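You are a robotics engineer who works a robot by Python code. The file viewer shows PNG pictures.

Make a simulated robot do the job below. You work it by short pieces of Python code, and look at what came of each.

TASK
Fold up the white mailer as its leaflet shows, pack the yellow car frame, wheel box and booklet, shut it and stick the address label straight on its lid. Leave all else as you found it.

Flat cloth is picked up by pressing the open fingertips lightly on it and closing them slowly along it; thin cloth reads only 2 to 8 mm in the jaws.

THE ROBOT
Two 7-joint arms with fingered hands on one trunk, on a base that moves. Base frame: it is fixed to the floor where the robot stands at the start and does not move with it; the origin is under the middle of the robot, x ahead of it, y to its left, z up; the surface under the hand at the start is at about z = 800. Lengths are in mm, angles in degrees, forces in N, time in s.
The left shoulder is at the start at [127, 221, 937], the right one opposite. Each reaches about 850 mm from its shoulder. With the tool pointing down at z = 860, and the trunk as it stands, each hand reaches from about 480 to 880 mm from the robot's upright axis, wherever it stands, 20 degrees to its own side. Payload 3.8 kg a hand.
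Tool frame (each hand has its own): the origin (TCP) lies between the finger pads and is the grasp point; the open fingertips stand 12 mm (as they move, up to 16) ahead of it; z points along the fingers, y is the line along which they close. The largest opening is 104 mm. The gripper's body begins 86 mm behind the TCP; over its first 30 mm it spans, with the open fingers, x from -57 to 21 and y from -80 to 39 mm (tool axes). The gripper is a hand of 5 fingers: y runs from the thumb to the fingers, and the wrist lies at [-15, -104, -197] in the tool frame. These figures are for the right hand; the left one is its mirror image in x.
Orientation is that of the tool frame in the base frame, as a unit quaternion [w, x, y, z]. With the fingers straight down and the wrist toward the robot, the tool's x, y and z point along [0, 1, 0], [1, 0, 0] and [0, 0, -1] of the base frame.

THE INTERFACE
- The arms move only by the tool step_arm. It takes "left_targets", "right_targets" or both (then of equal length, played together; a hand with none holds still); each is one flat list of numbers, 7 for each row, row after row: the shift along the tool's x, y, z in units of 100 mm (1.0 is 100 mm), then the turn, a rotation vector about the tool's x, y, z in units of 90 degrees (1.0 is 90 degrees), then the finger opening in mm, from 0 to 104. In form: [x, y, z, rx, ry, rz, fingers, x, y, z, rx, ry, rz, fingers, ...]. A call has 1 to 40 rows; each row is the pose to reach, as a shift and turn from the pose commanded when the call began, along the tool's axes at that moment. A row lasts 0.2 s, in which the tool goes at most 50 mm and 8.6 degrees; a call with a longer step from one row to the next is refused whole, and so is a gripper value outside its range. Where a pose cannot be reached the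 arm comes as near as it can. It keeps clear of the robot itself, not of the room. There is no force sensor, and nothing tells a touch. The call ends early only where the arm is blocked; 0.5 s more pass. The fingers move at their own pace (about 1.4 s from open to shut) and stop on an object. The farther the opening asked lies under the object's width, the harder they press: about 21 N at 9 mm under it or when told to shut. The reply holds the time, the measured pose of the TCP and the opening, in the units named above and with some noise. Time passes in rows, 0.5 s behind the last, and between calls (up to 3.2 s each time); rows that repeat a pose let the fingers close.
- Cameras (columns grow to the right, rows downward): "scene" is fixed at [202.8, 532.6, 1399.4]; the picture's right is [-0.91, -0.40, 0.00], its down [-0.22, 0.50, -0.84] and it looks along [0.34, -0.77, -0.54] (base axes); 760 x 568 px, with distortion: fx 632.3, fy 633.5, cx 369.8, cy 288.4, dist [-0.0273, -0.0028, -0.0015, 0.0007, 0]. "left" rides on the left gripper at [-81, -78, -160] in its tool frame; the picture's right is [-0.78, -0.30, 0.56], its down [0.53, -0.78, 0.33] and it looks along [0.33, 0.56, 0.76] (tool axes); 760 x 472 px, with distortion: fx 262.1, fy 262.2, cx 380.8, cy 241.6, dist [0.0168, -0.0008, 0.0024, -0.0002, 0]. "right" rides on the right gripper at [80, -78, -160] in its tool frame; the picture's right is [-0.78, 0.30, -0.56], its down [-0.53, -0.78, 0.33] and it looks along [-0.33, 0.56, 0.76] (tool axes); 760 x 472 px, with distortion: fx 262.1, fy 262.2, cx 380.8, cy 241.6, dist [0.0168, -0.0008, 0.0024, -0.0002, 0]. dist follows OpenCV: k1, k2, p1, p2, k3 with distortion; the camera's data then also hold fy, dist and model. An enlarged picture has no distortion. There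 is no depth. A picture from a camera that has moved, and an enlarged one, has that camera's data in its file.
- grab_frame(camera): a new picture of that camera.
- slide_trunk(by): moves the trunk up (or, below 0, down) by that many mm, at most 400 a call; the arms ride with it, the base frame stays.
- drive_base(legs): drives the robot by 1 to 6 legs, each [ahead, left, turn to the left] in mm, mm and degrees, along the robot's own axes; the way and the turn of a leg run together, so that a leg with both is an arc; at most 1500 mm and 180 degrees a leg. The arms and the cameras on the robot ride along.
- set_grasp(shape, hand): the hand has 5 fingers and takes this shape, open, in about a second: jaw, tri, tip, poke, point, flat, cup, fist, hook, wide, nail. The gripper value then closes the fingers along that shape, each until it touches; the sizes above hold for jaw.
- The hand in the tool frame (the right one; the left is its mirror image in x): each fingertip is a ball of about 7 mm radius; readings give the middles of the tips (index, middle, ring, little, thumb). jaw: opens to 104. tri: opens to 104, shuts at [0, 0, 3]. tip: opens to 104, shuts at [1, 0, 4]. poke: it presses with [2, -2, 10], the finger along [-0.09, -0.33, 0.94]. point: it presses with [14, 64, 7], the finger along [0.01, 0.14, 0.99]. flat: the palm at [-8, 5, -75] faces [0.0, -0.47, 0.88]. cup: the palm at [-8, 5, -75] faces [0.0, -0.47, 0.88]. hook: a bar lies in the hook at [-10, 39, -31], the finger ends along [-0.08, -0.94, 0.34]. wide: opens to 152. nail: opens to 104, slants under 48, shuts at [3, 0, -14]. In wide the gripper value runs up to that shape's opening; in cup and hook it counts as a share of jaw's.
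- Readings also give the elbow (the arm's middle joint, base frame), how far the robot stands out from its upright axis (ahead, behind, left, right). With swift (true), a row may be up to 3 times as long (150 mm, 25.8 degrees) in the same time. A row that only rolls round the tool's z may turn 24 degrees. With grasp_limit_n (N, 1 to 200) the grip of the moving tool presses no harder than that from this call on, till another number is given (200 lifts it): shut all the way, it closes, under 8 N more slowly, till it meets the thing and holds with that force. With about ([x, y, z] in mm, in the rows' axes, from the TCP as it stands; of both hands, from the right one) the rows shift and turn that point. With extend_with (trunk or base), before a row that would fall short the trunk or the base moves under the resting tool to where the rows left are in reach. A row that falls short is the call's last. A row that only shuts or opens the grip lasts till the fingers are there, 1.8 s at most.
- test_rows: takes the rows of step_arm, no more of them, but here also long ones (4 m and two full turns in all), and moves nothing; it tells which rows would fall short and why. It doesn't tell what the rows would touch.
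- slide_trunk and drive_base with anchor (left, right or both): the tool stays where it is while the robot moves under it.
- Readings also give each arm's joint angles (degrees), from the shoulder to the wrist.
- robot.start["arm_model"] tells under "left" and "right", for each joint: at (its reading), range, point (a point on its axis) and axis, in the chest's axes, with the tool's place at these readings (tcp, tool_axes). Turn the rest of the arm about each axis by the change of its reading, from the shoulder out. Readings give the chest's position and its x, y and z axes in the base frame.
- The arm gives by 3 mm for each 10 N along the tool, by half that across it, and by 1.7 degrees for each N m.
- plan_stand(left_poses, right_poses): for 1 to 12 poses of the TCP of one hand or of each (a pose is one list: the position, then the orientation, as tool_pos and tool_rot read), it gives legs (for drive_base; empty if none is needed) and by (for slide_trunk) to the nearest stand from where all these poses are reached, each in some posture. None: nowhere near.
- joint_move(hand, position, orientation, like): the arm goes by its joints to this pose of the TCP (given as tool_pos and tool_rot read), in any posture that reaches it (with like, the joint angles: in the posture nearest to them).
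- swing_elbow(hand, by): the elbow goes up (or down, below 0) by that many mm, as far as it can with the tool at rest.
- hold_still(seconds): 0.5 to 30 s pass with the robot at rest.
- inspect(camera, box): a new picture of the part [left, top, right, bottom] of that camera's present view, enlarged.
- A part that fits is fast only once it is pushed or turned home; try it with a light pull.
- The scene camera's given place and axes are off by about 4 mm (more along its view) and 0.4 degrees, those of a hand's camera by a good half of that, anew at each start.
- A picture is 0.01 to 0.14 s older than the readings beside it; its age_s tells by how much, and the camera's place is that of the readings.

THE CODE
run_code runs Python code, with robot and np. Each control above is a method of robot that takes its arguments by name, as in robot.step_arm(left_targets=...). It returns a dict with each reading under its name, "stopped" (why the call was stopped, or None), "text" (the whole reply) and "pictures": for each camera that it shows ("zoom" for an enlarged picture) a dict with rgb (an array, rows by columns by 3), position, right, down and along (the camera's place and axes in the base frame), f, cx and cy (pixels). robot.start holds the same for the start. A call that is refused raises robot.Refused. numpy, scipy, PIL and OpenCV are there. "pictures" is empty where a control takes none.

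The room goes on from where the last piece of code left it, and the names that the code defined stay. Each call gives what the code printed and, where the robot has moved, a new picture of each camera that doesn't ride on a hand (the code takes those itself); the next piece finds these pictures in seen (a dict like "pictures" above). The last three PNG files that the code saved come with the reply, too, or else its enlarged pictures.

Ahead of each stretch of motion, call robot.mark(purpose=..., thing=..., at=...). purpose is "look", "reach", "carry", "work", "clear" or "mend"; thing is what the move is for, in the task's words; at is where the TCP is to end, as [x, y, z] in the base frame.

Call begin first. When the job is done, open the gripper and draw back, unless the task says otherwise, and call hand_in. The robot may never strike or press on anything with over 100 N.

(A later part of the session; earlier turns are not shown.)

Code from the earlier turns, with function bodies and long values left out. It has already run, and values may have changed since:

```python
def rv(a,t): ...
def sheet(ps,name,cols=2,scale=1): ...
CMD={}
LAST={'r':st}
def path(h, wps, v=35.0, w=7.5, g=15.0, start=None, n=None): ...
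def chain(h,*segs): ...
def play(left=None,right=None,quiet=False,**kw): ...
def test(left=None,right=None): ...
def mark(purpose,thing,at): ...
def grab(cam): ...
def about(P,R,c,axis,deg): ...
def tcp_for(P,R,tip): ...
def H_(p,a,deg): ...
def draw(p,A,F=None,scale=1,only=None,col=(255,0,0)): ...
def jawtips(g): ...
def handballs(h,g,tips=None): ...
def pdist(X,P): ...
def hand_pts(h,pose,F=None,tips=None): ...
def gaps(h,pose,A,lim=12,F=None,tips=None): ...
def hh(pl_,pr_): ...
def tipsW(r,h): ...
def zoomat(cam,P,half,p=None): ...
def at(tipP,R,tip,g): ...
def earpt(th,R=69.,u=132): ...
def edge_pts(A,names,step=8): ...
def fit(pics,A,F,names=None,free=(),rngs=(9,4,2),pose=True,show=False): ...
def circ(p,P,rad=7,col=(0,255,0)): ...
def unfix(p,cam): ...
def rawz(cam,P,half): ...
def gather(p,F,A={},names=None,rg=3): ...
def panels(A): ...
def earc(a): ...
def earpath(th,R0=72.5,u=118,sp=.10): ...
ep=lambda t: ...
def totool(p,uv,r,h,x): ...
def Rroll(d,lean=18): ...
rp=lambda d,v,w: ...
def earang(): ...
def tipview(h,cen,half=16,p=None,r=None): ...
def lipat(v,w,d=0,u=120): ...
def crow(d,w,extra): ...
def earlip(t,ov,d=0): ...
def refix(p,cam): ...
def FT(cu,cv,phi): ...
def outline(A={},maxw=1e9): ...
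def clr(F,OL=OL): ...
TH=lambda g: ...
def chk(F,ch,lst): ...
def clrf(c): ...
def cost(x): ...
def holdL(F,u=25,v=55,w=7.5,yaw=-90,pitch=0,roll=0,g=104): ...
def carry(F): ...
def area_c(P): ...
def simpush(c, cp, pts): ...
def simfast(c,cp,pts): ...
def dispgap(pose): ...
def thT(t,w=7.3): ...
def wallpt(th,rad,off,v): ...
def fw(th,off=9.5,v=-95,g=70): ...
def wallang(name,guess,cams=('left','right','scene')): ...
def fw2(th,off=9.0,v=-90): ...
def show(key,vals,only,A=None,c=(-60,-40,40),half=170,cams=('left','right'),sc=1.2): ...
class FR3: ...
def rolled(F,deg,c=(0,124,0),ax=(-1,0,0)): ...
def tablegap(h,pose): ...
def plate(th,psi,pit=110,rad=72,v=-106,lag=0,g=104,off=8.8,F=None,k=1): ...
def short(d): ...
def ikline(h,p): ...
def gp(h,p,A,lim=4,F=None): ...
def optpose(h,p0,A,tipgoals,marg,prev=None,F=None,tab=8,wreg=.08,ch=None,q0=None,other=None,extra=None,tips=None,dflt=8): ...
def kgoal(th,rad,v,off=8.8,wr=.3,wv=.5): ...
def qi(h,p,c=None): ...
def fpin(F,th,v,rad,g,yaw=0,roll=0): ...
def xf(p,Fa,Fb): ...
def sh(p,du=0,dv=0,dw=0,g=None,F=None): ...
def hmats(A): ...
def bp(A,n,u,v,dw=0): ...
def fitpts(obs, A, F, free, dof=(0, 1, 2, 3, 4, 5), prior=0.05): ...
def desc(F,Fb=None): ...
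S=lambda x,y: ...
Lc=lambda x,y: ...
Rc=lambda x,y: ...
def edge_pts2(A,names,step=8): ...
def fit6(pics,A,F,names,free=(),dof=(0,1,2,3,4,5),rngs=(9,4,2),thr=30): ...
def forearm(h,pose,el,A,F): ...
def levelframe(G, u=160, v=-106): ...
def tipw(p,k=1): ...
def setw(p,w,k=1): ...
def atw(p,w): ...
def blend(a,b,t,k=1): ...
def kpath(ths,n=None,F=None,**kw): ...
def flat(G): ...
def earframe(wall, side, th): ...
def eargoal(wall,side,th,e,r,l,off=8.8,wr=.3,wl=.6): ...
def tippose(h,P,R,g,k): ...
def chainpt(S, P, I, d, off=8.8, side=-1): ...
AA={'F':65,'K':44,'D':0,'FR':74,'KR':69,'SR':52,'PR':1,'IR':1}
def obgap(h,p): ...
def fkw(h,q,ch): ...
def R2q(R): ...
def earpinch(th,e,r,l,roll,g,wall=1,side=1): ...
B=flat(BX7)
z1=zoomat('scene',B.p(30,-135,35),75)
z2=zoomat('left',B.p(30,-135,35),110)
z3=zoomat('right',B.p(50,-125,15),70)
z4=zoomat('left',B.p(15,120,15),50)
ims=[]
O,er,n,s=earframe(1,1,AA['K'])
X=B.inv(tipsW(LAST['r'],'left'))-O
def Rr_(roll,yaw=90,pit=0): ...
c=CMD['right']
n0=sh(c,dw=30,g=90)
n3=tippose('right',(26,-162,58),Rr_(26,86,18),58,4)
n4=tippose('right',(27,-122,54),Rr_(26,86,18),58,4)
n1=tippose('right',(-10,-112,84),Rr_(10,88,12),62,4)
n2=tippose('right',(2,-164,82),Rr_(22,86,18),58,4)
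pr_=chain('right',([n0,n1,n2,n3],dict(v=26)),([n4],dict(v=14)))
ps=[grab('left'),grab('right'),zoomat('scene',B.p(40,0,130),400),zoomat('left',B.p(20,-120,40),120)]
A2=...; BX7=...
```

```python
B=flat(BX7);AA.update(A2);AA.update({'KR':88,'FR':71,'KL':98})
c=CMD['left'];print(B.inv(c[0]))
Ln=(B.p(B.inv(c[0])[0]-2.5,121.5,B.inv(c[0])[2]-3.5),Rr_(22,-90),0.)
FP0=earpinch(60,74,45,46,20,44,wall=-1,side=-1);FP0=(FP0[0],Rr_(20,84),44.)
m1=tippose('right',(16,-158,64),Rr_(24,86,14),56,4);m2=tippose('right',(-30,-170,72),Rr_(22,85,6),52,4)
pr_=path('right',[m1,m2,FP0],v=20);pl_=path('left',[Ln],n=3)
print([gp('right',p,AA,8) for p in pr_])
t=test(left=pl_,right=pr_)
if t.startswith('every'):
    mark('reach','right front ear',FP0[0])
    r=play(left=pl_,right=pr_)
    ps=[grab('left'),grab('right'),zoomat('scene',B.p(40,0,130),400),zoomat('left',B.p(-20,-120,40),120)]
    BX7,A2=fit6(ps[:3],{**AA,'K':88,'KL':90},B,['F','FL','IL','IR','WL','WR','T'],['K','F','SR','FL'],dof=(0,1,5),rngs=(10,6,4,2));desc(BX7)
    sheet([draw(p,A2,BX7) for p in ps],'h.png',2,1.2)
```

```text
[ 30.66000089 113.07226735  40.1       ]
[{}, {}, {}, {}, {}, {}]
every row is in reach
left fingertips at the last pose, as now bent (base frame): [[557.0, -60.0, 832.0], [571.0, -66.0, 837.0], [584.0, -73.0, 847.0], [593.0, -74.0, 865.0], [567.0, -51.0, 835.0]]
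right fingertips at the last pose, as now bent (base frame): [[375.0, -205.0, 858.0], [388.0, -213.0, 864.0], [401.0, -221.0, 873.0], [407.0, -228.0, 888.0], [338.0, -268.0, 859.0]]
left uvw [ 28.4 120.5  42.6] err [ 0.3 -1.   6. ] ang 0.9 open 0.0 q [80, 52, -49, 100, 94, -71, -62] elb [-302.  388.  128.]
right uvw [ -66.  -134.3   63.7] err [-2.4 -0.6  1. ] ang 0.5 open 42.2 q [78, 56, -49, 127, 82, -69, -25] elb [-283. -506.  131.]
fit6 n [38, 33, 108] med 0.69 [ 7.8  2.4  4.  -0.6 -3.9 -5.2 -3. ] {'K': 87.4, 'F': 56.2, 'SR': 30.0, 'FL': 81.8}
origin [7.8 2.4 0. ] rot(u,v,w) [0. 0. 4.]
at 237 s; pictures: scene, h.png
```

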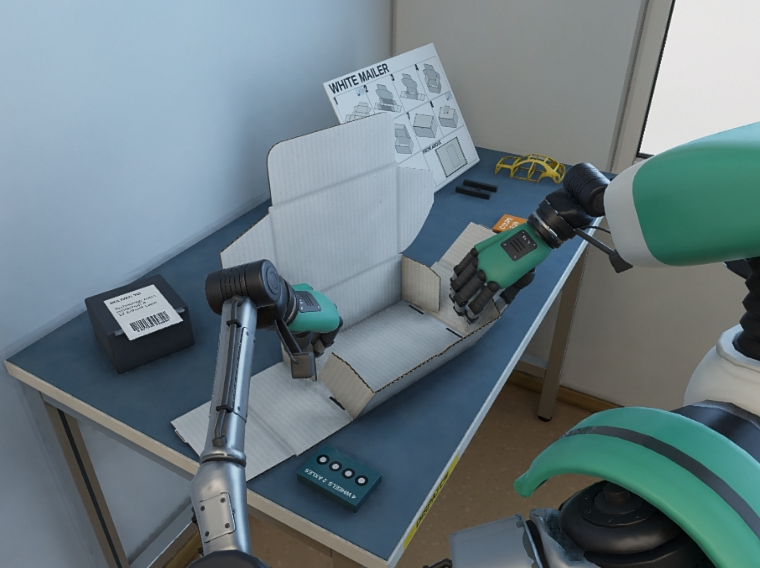

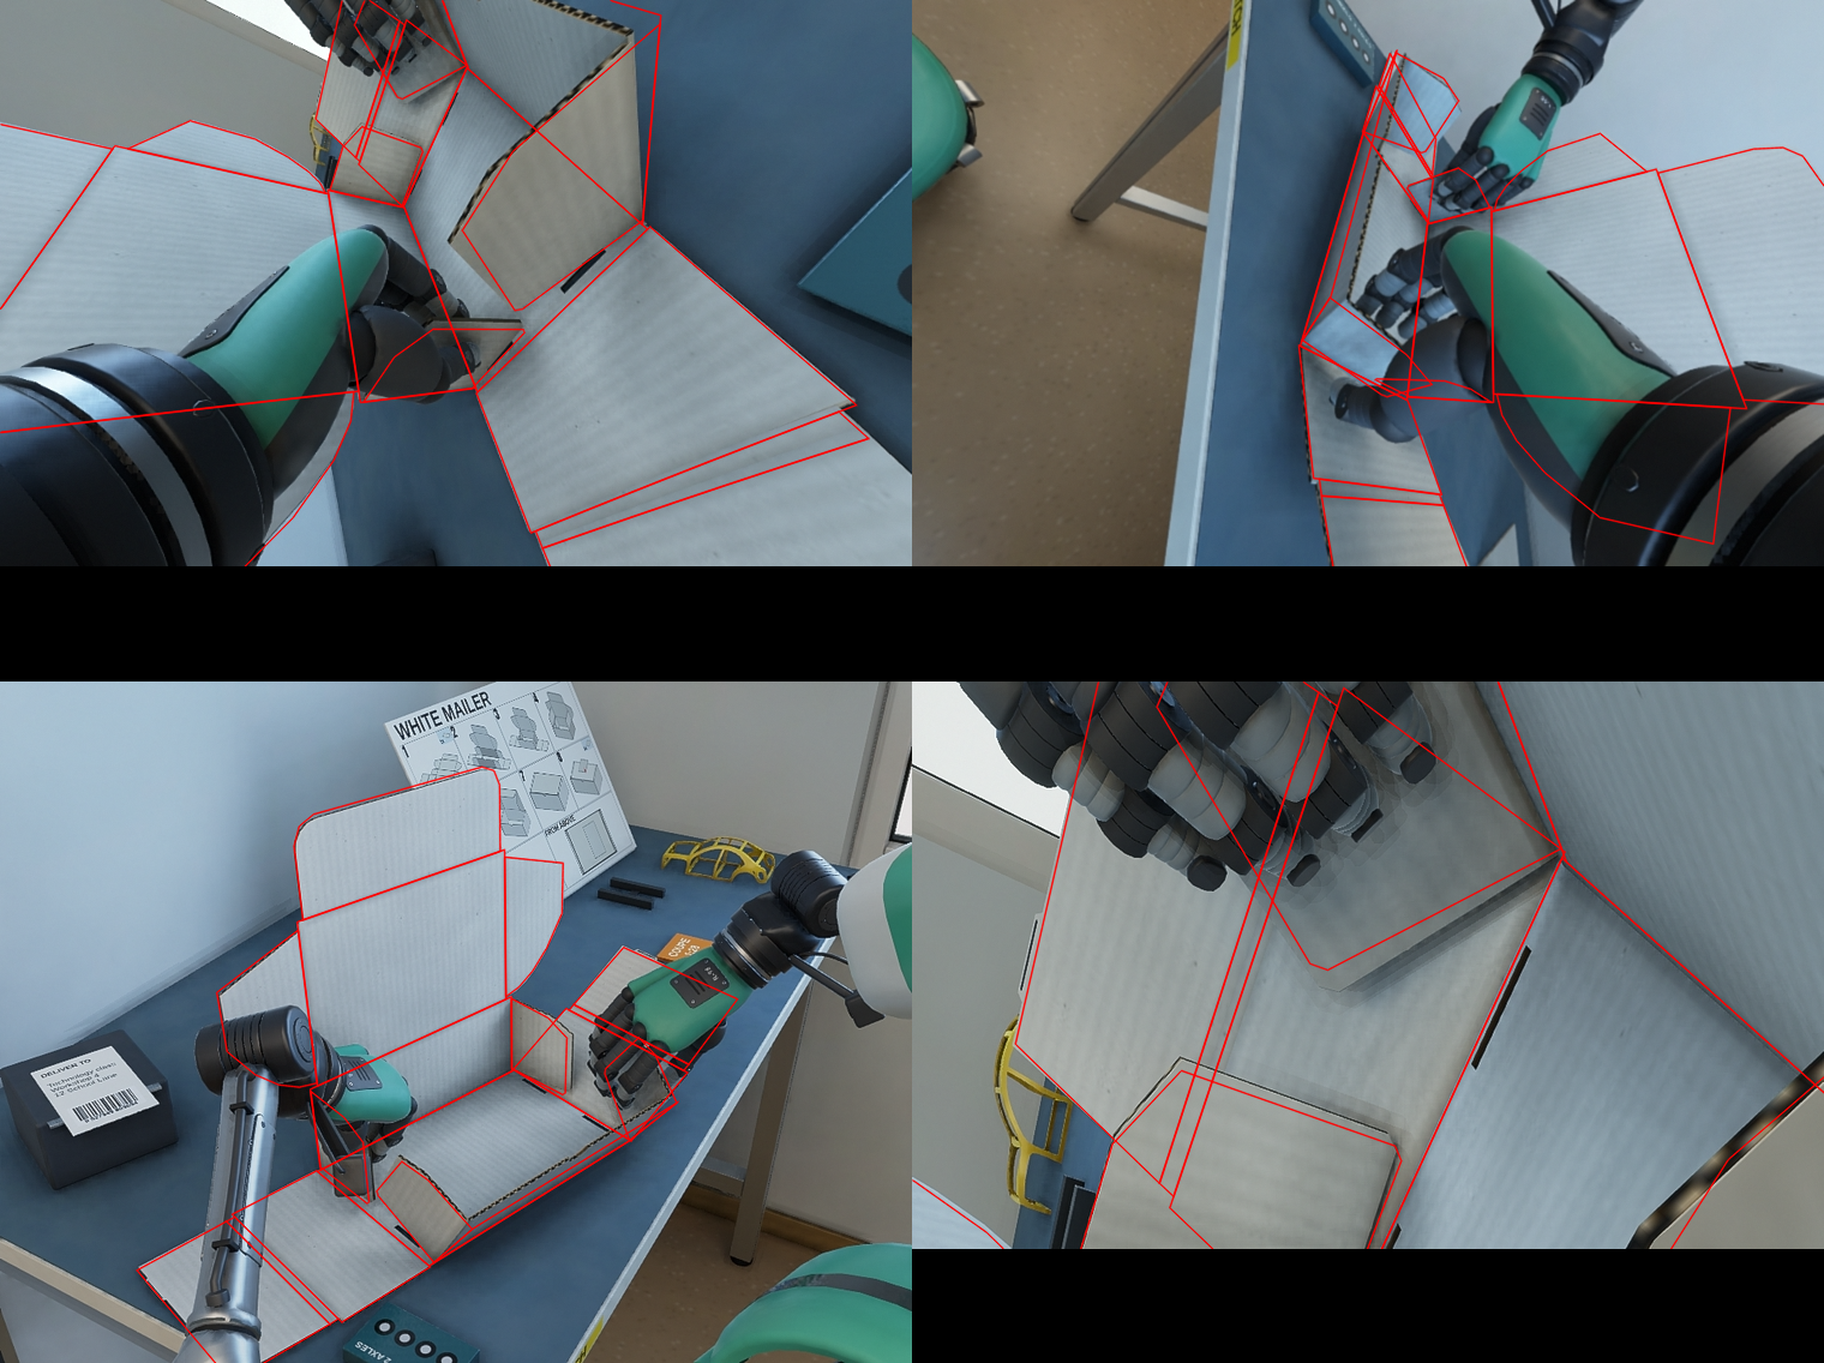

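```python
B=flat(BX7);AA.update({'K':87.5,'KL':96,'KR':84,'SR':30,'F':62,'FL':85})
ims=[]
for p in (ps[0],ps[1],ps[3],zoomat('right',B.p(-60,-130,50),90)):
    q=dict(p)
    for a,col in zip((60,64),((255,0,0),(0,255,0))): q['rgb']=draw(q,{**AA,'F':a,'FR':71},B,only=['F','FR','FL'],col=col)
    ims.append(q['rgb'])
sheet(ims,'h.png',2,1.2)
O,er,n,s=earframe(-1,-1,62);X=B.inv(tipsW(LAST['r'],'right'))-O;print(np.c_[X@er,X@n,X@s].round())
print(B.inv(tipsW(LAST['r'],'left')).round(),B.R.T@CMD['left'][1][:,1])
```

```text
[[ 52.  25. -18.]
 [ 49.  40. -16.]
 [ 51.  58. -14.]
 [ 61.  75. -15.]
 [ 54.  21.  36.]]
[[ 25. 110.  38.]
 [ 40. 111.  44.]
 [ 54. 110.  53.]
 [ 64. 112.  70.]
 [ 30. 123.  41.]] [-6.92745572e-02 -9.97597632e-01  1.83887197e-17]
at 237 s; pictures: h.png
```

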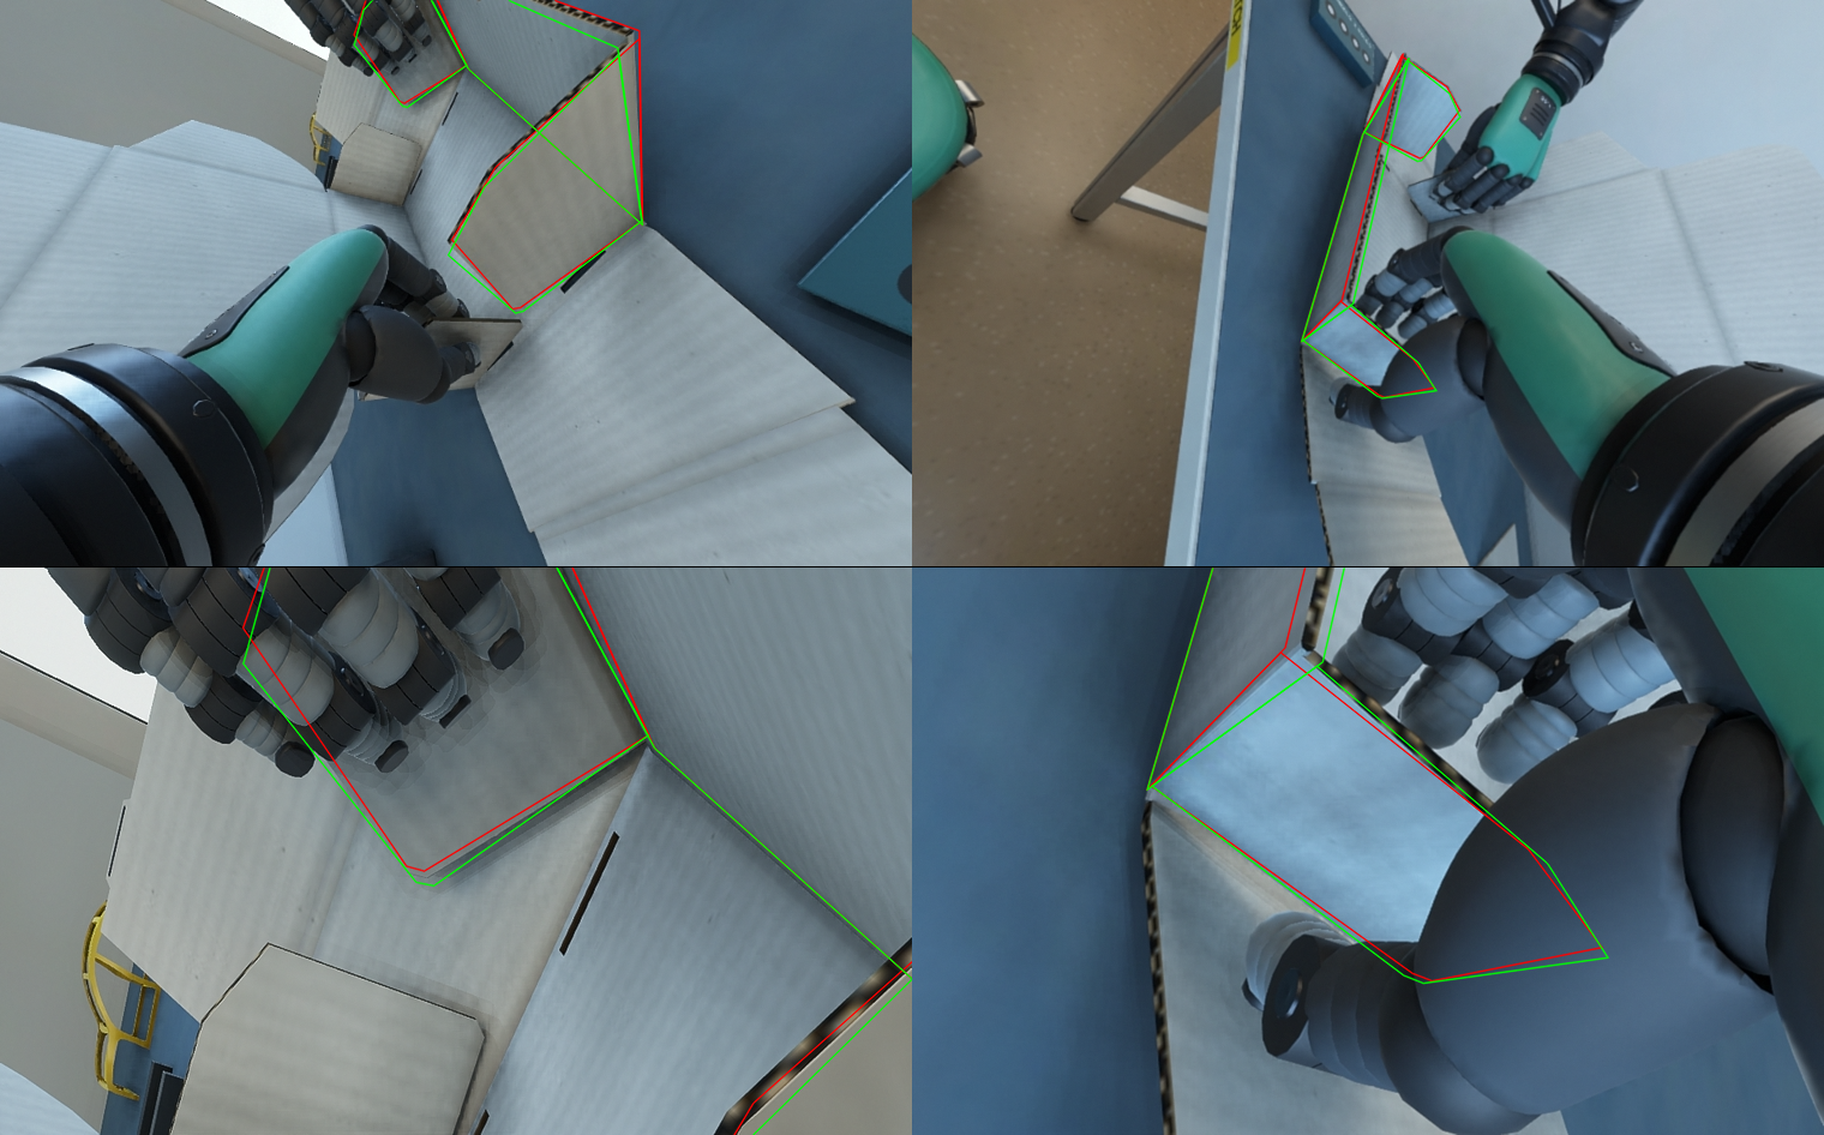

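```python
AA.update({'F':61.5,'FR':72})
FP0=earpinch(61.5,76,45,47,18,24,wall=-1,side=-1);FP0=(FP0[0],Rr_(18,82),24.)
mark('work','right front ear: pinch it and draw the front wall upright',earpinch(90,90,45,47,5,0,wall=-1,side=-1)[0])
r=play(right=path('right',[FP0],n=2),quiet=True)
r=play(right=[(FP0[0],FP0[1],0.)],quiet=True)
pr_=[]
for t,e,dw in zip(np.linspace(66,90,6),(82,86,89,90,90,90),(0,-.5,-1,-2,-2.5,-3)):
    p=earpinch(t,e,45,47,0,0.,wall=-1,side=-1);pr_.append(sh((p[0],Rr_(18-14*(t-61.5)/28.5,min(93,e+4)),0.),dw=dw))
print([gp('right',p,{**AA,'F':t,'FR':90},4) for p,t in zip(pr_[-1:],[90])],gp('left',CMD['left'],{**AA,'F':90},25))
r=play(right=pr_)
ps=[grab('left'),grab('right'),zoomat('scene',B.p(40,0,130),400),zoomat('scene',B.p(-10,120,70),100)]
BX7,A2=fit6(ps[:3],{**AA,'F':87,'FR':90},B,['F','FL','IL','IR','WL','WR','T'],['K','F','SR','FL'],dof=(0,1,5),rngs=(10,6,4,2));desc(BX7)
sheet([draw(p,A2,BX7) for p in ps],'h.png',2,1.2)
```

```text
[{'f2-FR': 0, 'f1-FR': -1, 'f0-FR': -2, 'th-FR': -1}] {'f0-base': 20, 'th-base': 23, 'f2-K': 19, 'f3-K': 11, 'f3-D': 20, 'f0-FL': 25, 'th-FL': 9, 'f2-KL': 1, 'f1-KL': -2, 'f0-KL': -5, 'f3-KL': 5, 'th-KL': 0, 'f0-SL': 23, 'th-SL': 23}
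left uvw [ 28.7 116.8  42.3] err [ 0.1 -0.6  5.7] ang 0.7 open 0.0 q [80, 52, -49, 99, 94, -71, -62] elb [-285.  401.  125.]
right uvw [ -34.4 -121.    47.1] err [-2.1 -0.   3.5] ang 0.4 open 0.1 q [86, 39, -54, 96, 98, -84, -45] elb [-260. -426.  130.]
fit6 n [46, 45, 138] med 0.49 [ 0.8  3.3  0.4  1.3  0.7 -0.1 -1. ] {'K': 88.8, 'F': 87.7, 'SR': 29.9, 'FL': 84.0}
origin [0.8 3.3 0. ] rot(u,v,w) [0.  0.  0.4]
at 241 s; pictures: scene, h.png
```

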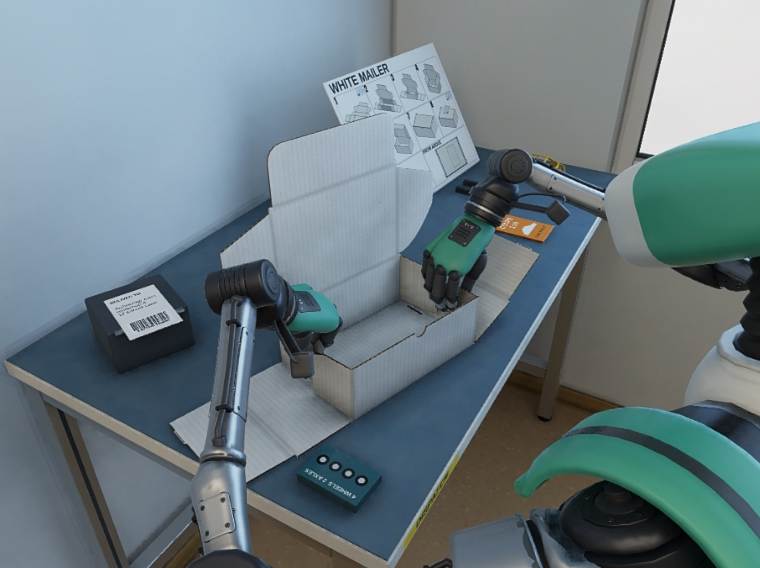

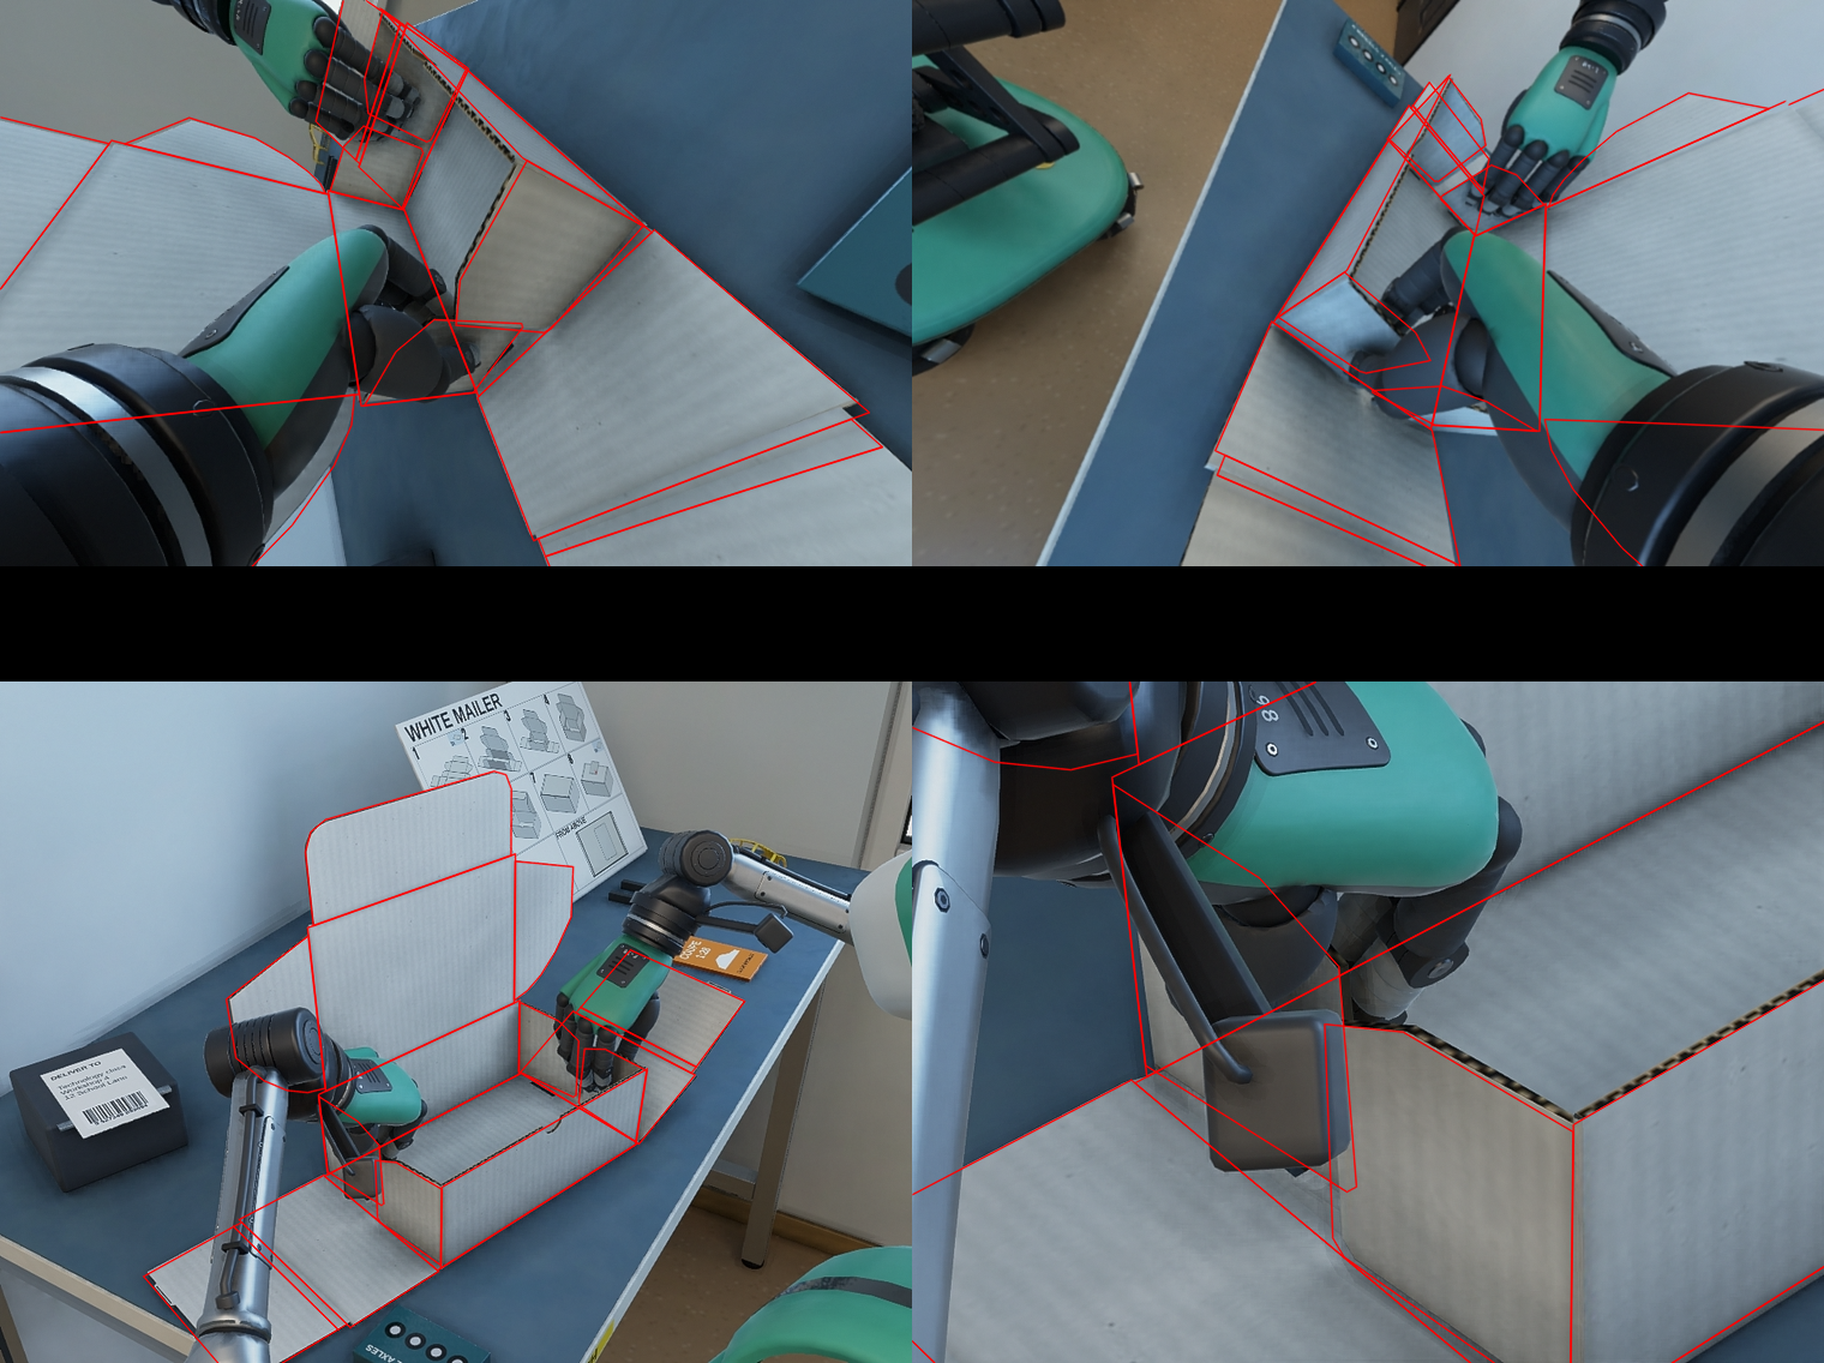

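```python
B=flat(BX7);AA.update(A2);AA.update({'KL':97,'F':88.5})
def rollL(p,deg,c):
    M=rv(B.R[:,1],-np.radians(deg));C=B.p(c);return (C+M@(p[0]-C),M@p[1],p[2])
c=CMD['left'];print(B.inv(c[0]))
L2=sh(rollL(c,15,B.inv(c[0])+[5,0,0]),dv=3)
print(gp('left',L2,AA,15))
mark('work','left front ear: hold it down with the palm',L2[0])
r=play(left=path('left',[L2],n=4))
ps=[grab('left'),zoomat('right',B.p(-20,120,80),70),zoomat('scene',B.p(-20,120,70),80),zoomat('left',B.p(-30,125,85),40)]
sheet(ps,'h.png',2,1.2)
```

```text
[ 28.67573351 113.89001245  36.6       ]
{'palm-FL': 9, 'th-FL': 2, 'f2-KL': 1, 'f1-KL': -2, 'f0-KL': -5, 'f3-KL': 4, 'th-KL': 0}
left uvw [ 27.5 115.5  38.4] err [-1.3 -1.3  3.1] ang 0.4 open 0.0 q [72, 60, -46, 111, 87, -57, -64] elb [-316.  427.  124.]
right uvw [ -35.7 -124.1   47. ] err [-1.6 -0.   3.4] ang 0.3 open 0.1 q [86, 39, -54, 96, 98, -84, -45] elb [-264. -427.  130.]
at 243 s; pictures: scene, h.png
```

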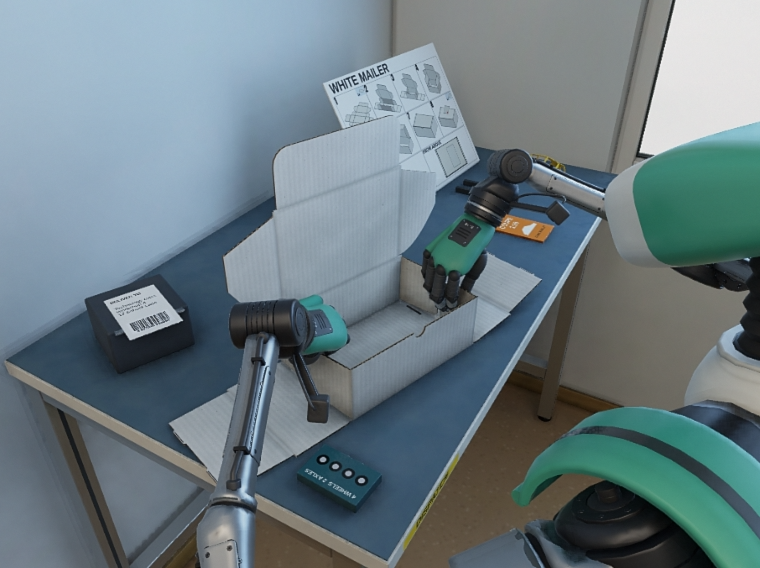

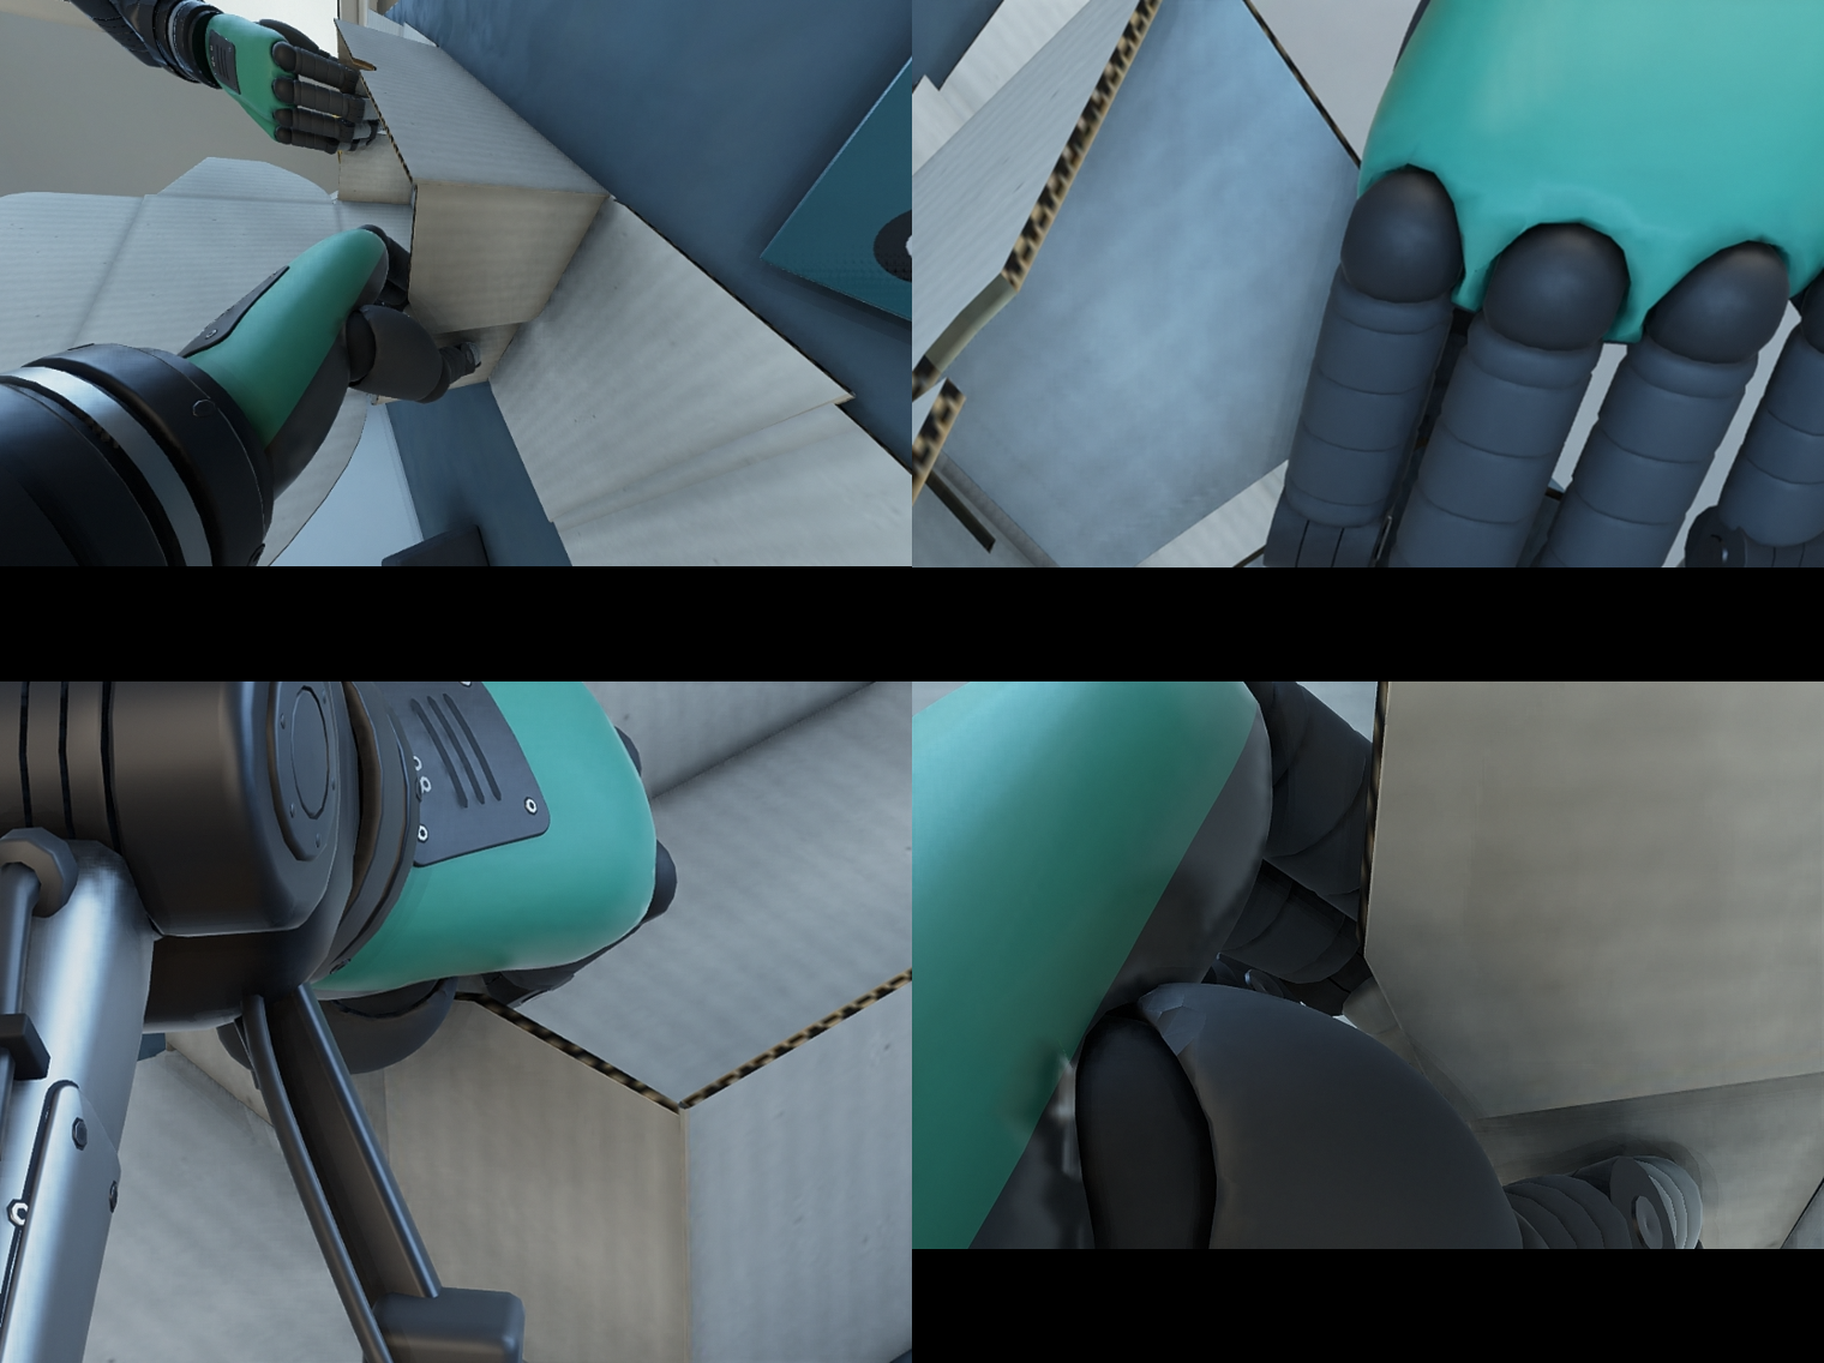

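```python
c=CMD['left']
L3=sh(rollL(c,10,B.inv(c[0])+[3,0,0]),dv=1.5)
r=play(left=path('left',[L3],n=3))
ps=[grab('left'),grab('right'),zoomat('scene',B.p(40,0,130),400)]
BX7,A2=fit6(ps,AA,B,['F','FL','IL','IR','WL','WR','T'],['K','F','SR','FL'],dof=(0,1,5),rngs=(10,6,4,2));desc(BX7)
sheet([draw(ps[0],A2,BX7),draw(ps[2],A2,BX7),zoomat('scene',B.p(-20,120,70),80),zoomat('left',B.p(-30,125,85),40)],'h.png',2,1.2)
O,er,n,s=earframe(1,1,A2['K']);X=flat(BX7).inv(tipsW(LAST['r'],'left'))-O;print(np.c_[X@er,X@n,X@s].round())
```

```text
left uvw [ 27.8 117.9  37.9] err [-1.1 -0.5  3.1] ang 0.7 open 0.0 q [67, 65, -46, 117, 81, -47, -66] elb [-339.  444.  123.]
right uvw [ -36.  -122.5   47.1] err [-2.   1.5  3.5] ang 0.3 open 0.1 q [86, 39, -54, 96, 98, -84, -45] elb [-268. -424.  124.]
fit6 n [23, 37, 126] med 0.93 [ 3.6 -0.8  0.1  4.  -0.7  0.9 -2.1] {'K': 92.8, 'F': 87.8, 'SR': 30.7, 'FL': 82.0}
origin [ 3.6 -0.8  0. ] rot(u,v,w) [0.  0.  0.1]
[[34. 54. -7.]
 [44. 42. -9.]
 [59. 34. -7.]
 [79. 32. -7.]
 [38. 51.  5.]]
at 244 s; pictures: scene, h.png
```

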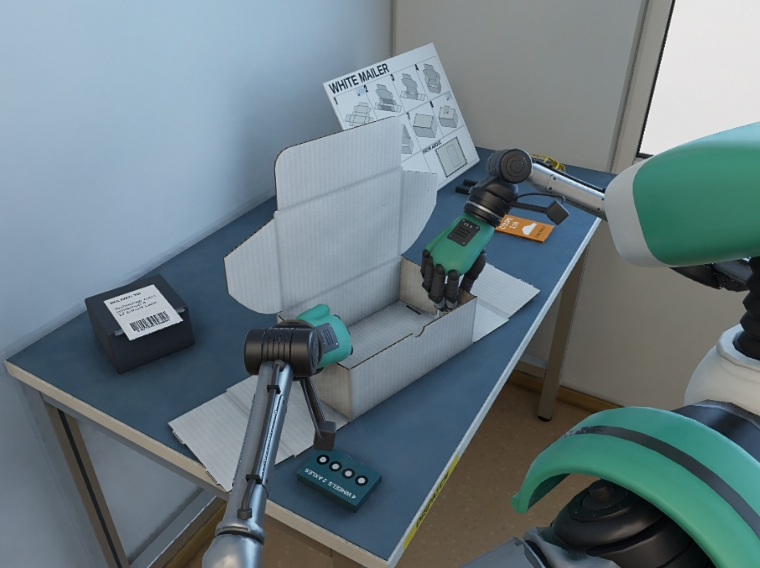

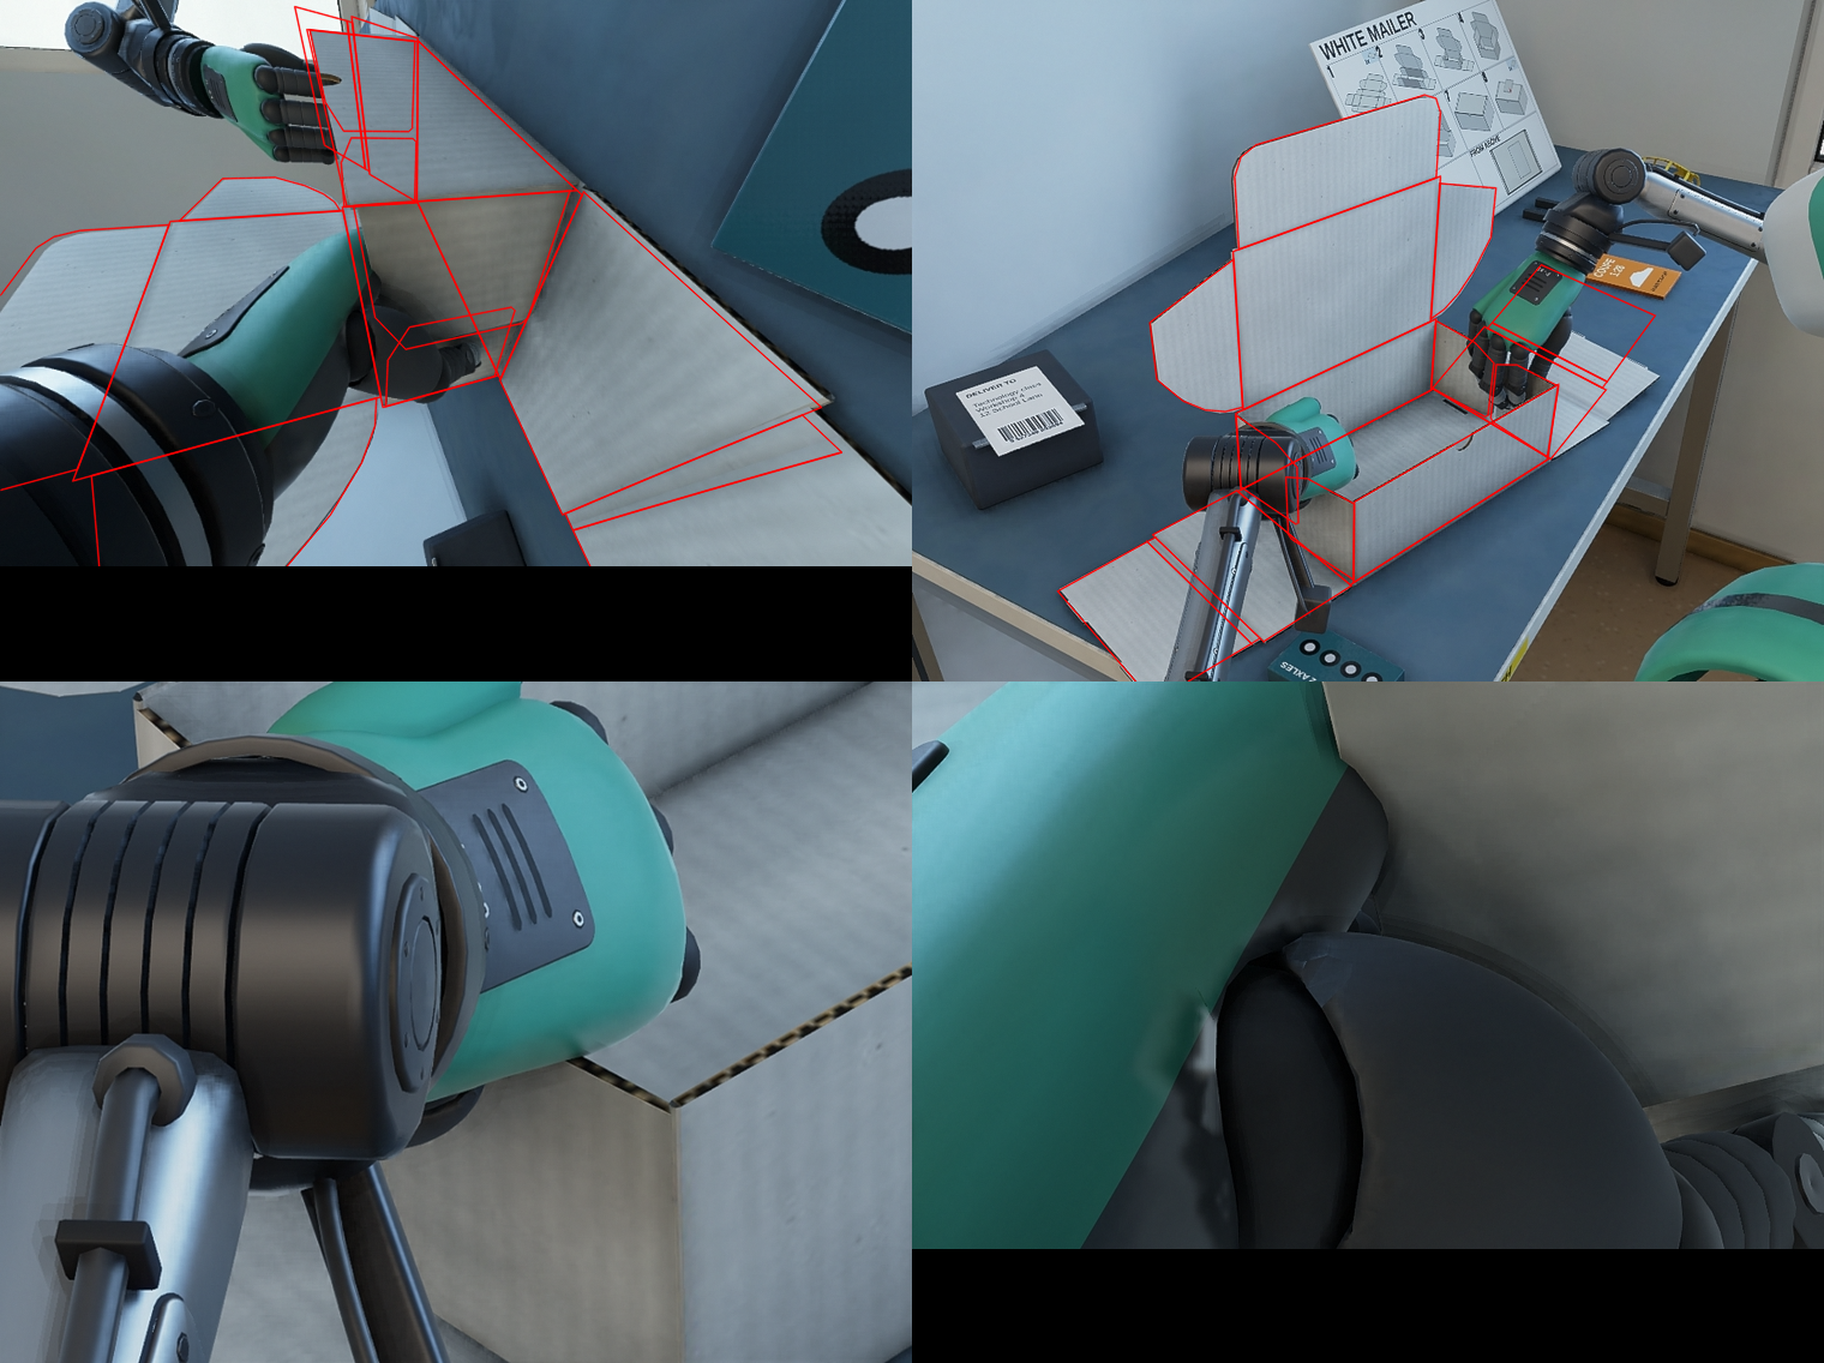

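```python
c=CMD['left']
L4=sh(rollL(c,3,B.inv(c[0])+[3,0,0]),dw=-1)
r=play(left=[L4,L4],quiet=True)
c=CMD['right']
mark('clear','right front ear',c[0])
r=play(right=[sh(c,dw=2),sh(c,dw=3.5,g=30)])
r=play(right=[CMD['right']],quiet=True)
ps=[grab('left'),grab('right'),zoomat('scene',B.p(40,0,130),400)]
BX7,A2=fit6(ps,{**AA,'SR':14,'K':91,'F':86},B,['F','FL','IL','IR','WL','WR','T'],['K','F','SR','FL'],dof=(0,1,5),rngs=(10,6,4,2));desc(BX7)
sheet([draw(p,A2,BX7) for p in ps]+[zoomat('left',B.p(-30,125,85),40)],'h.png',2,1.2)
```

```text
left uvw [ 27.  118.7  38.3] err [-1.9  0.3  4.7] ang 1.1 open 0.0 q [66, 66, -46, 118, 79, -44, -66] elb [-345.  445.  125.]
right uvw [ -35.9 -122.4   47.2] err [-1.8  1.6  0.1] ang 0.3 open 3.9 q [86, 39, -54, 96, 98, -84, -45] elb [-265. -424.  130.]
fit6 n [40, 36, 124] med 0.53 [  4.2   0.5   0.9   0.6   1.3  -2.1 -23.8] {'K': 91.6, 'F': 87.3, 'SR': 11.9, 'FL': 60.2}
origin [4.2 0.5 0. ] rot(u,v,w) [0.  0.  0.9]
at 246 s; pictures: scene, h.png
```

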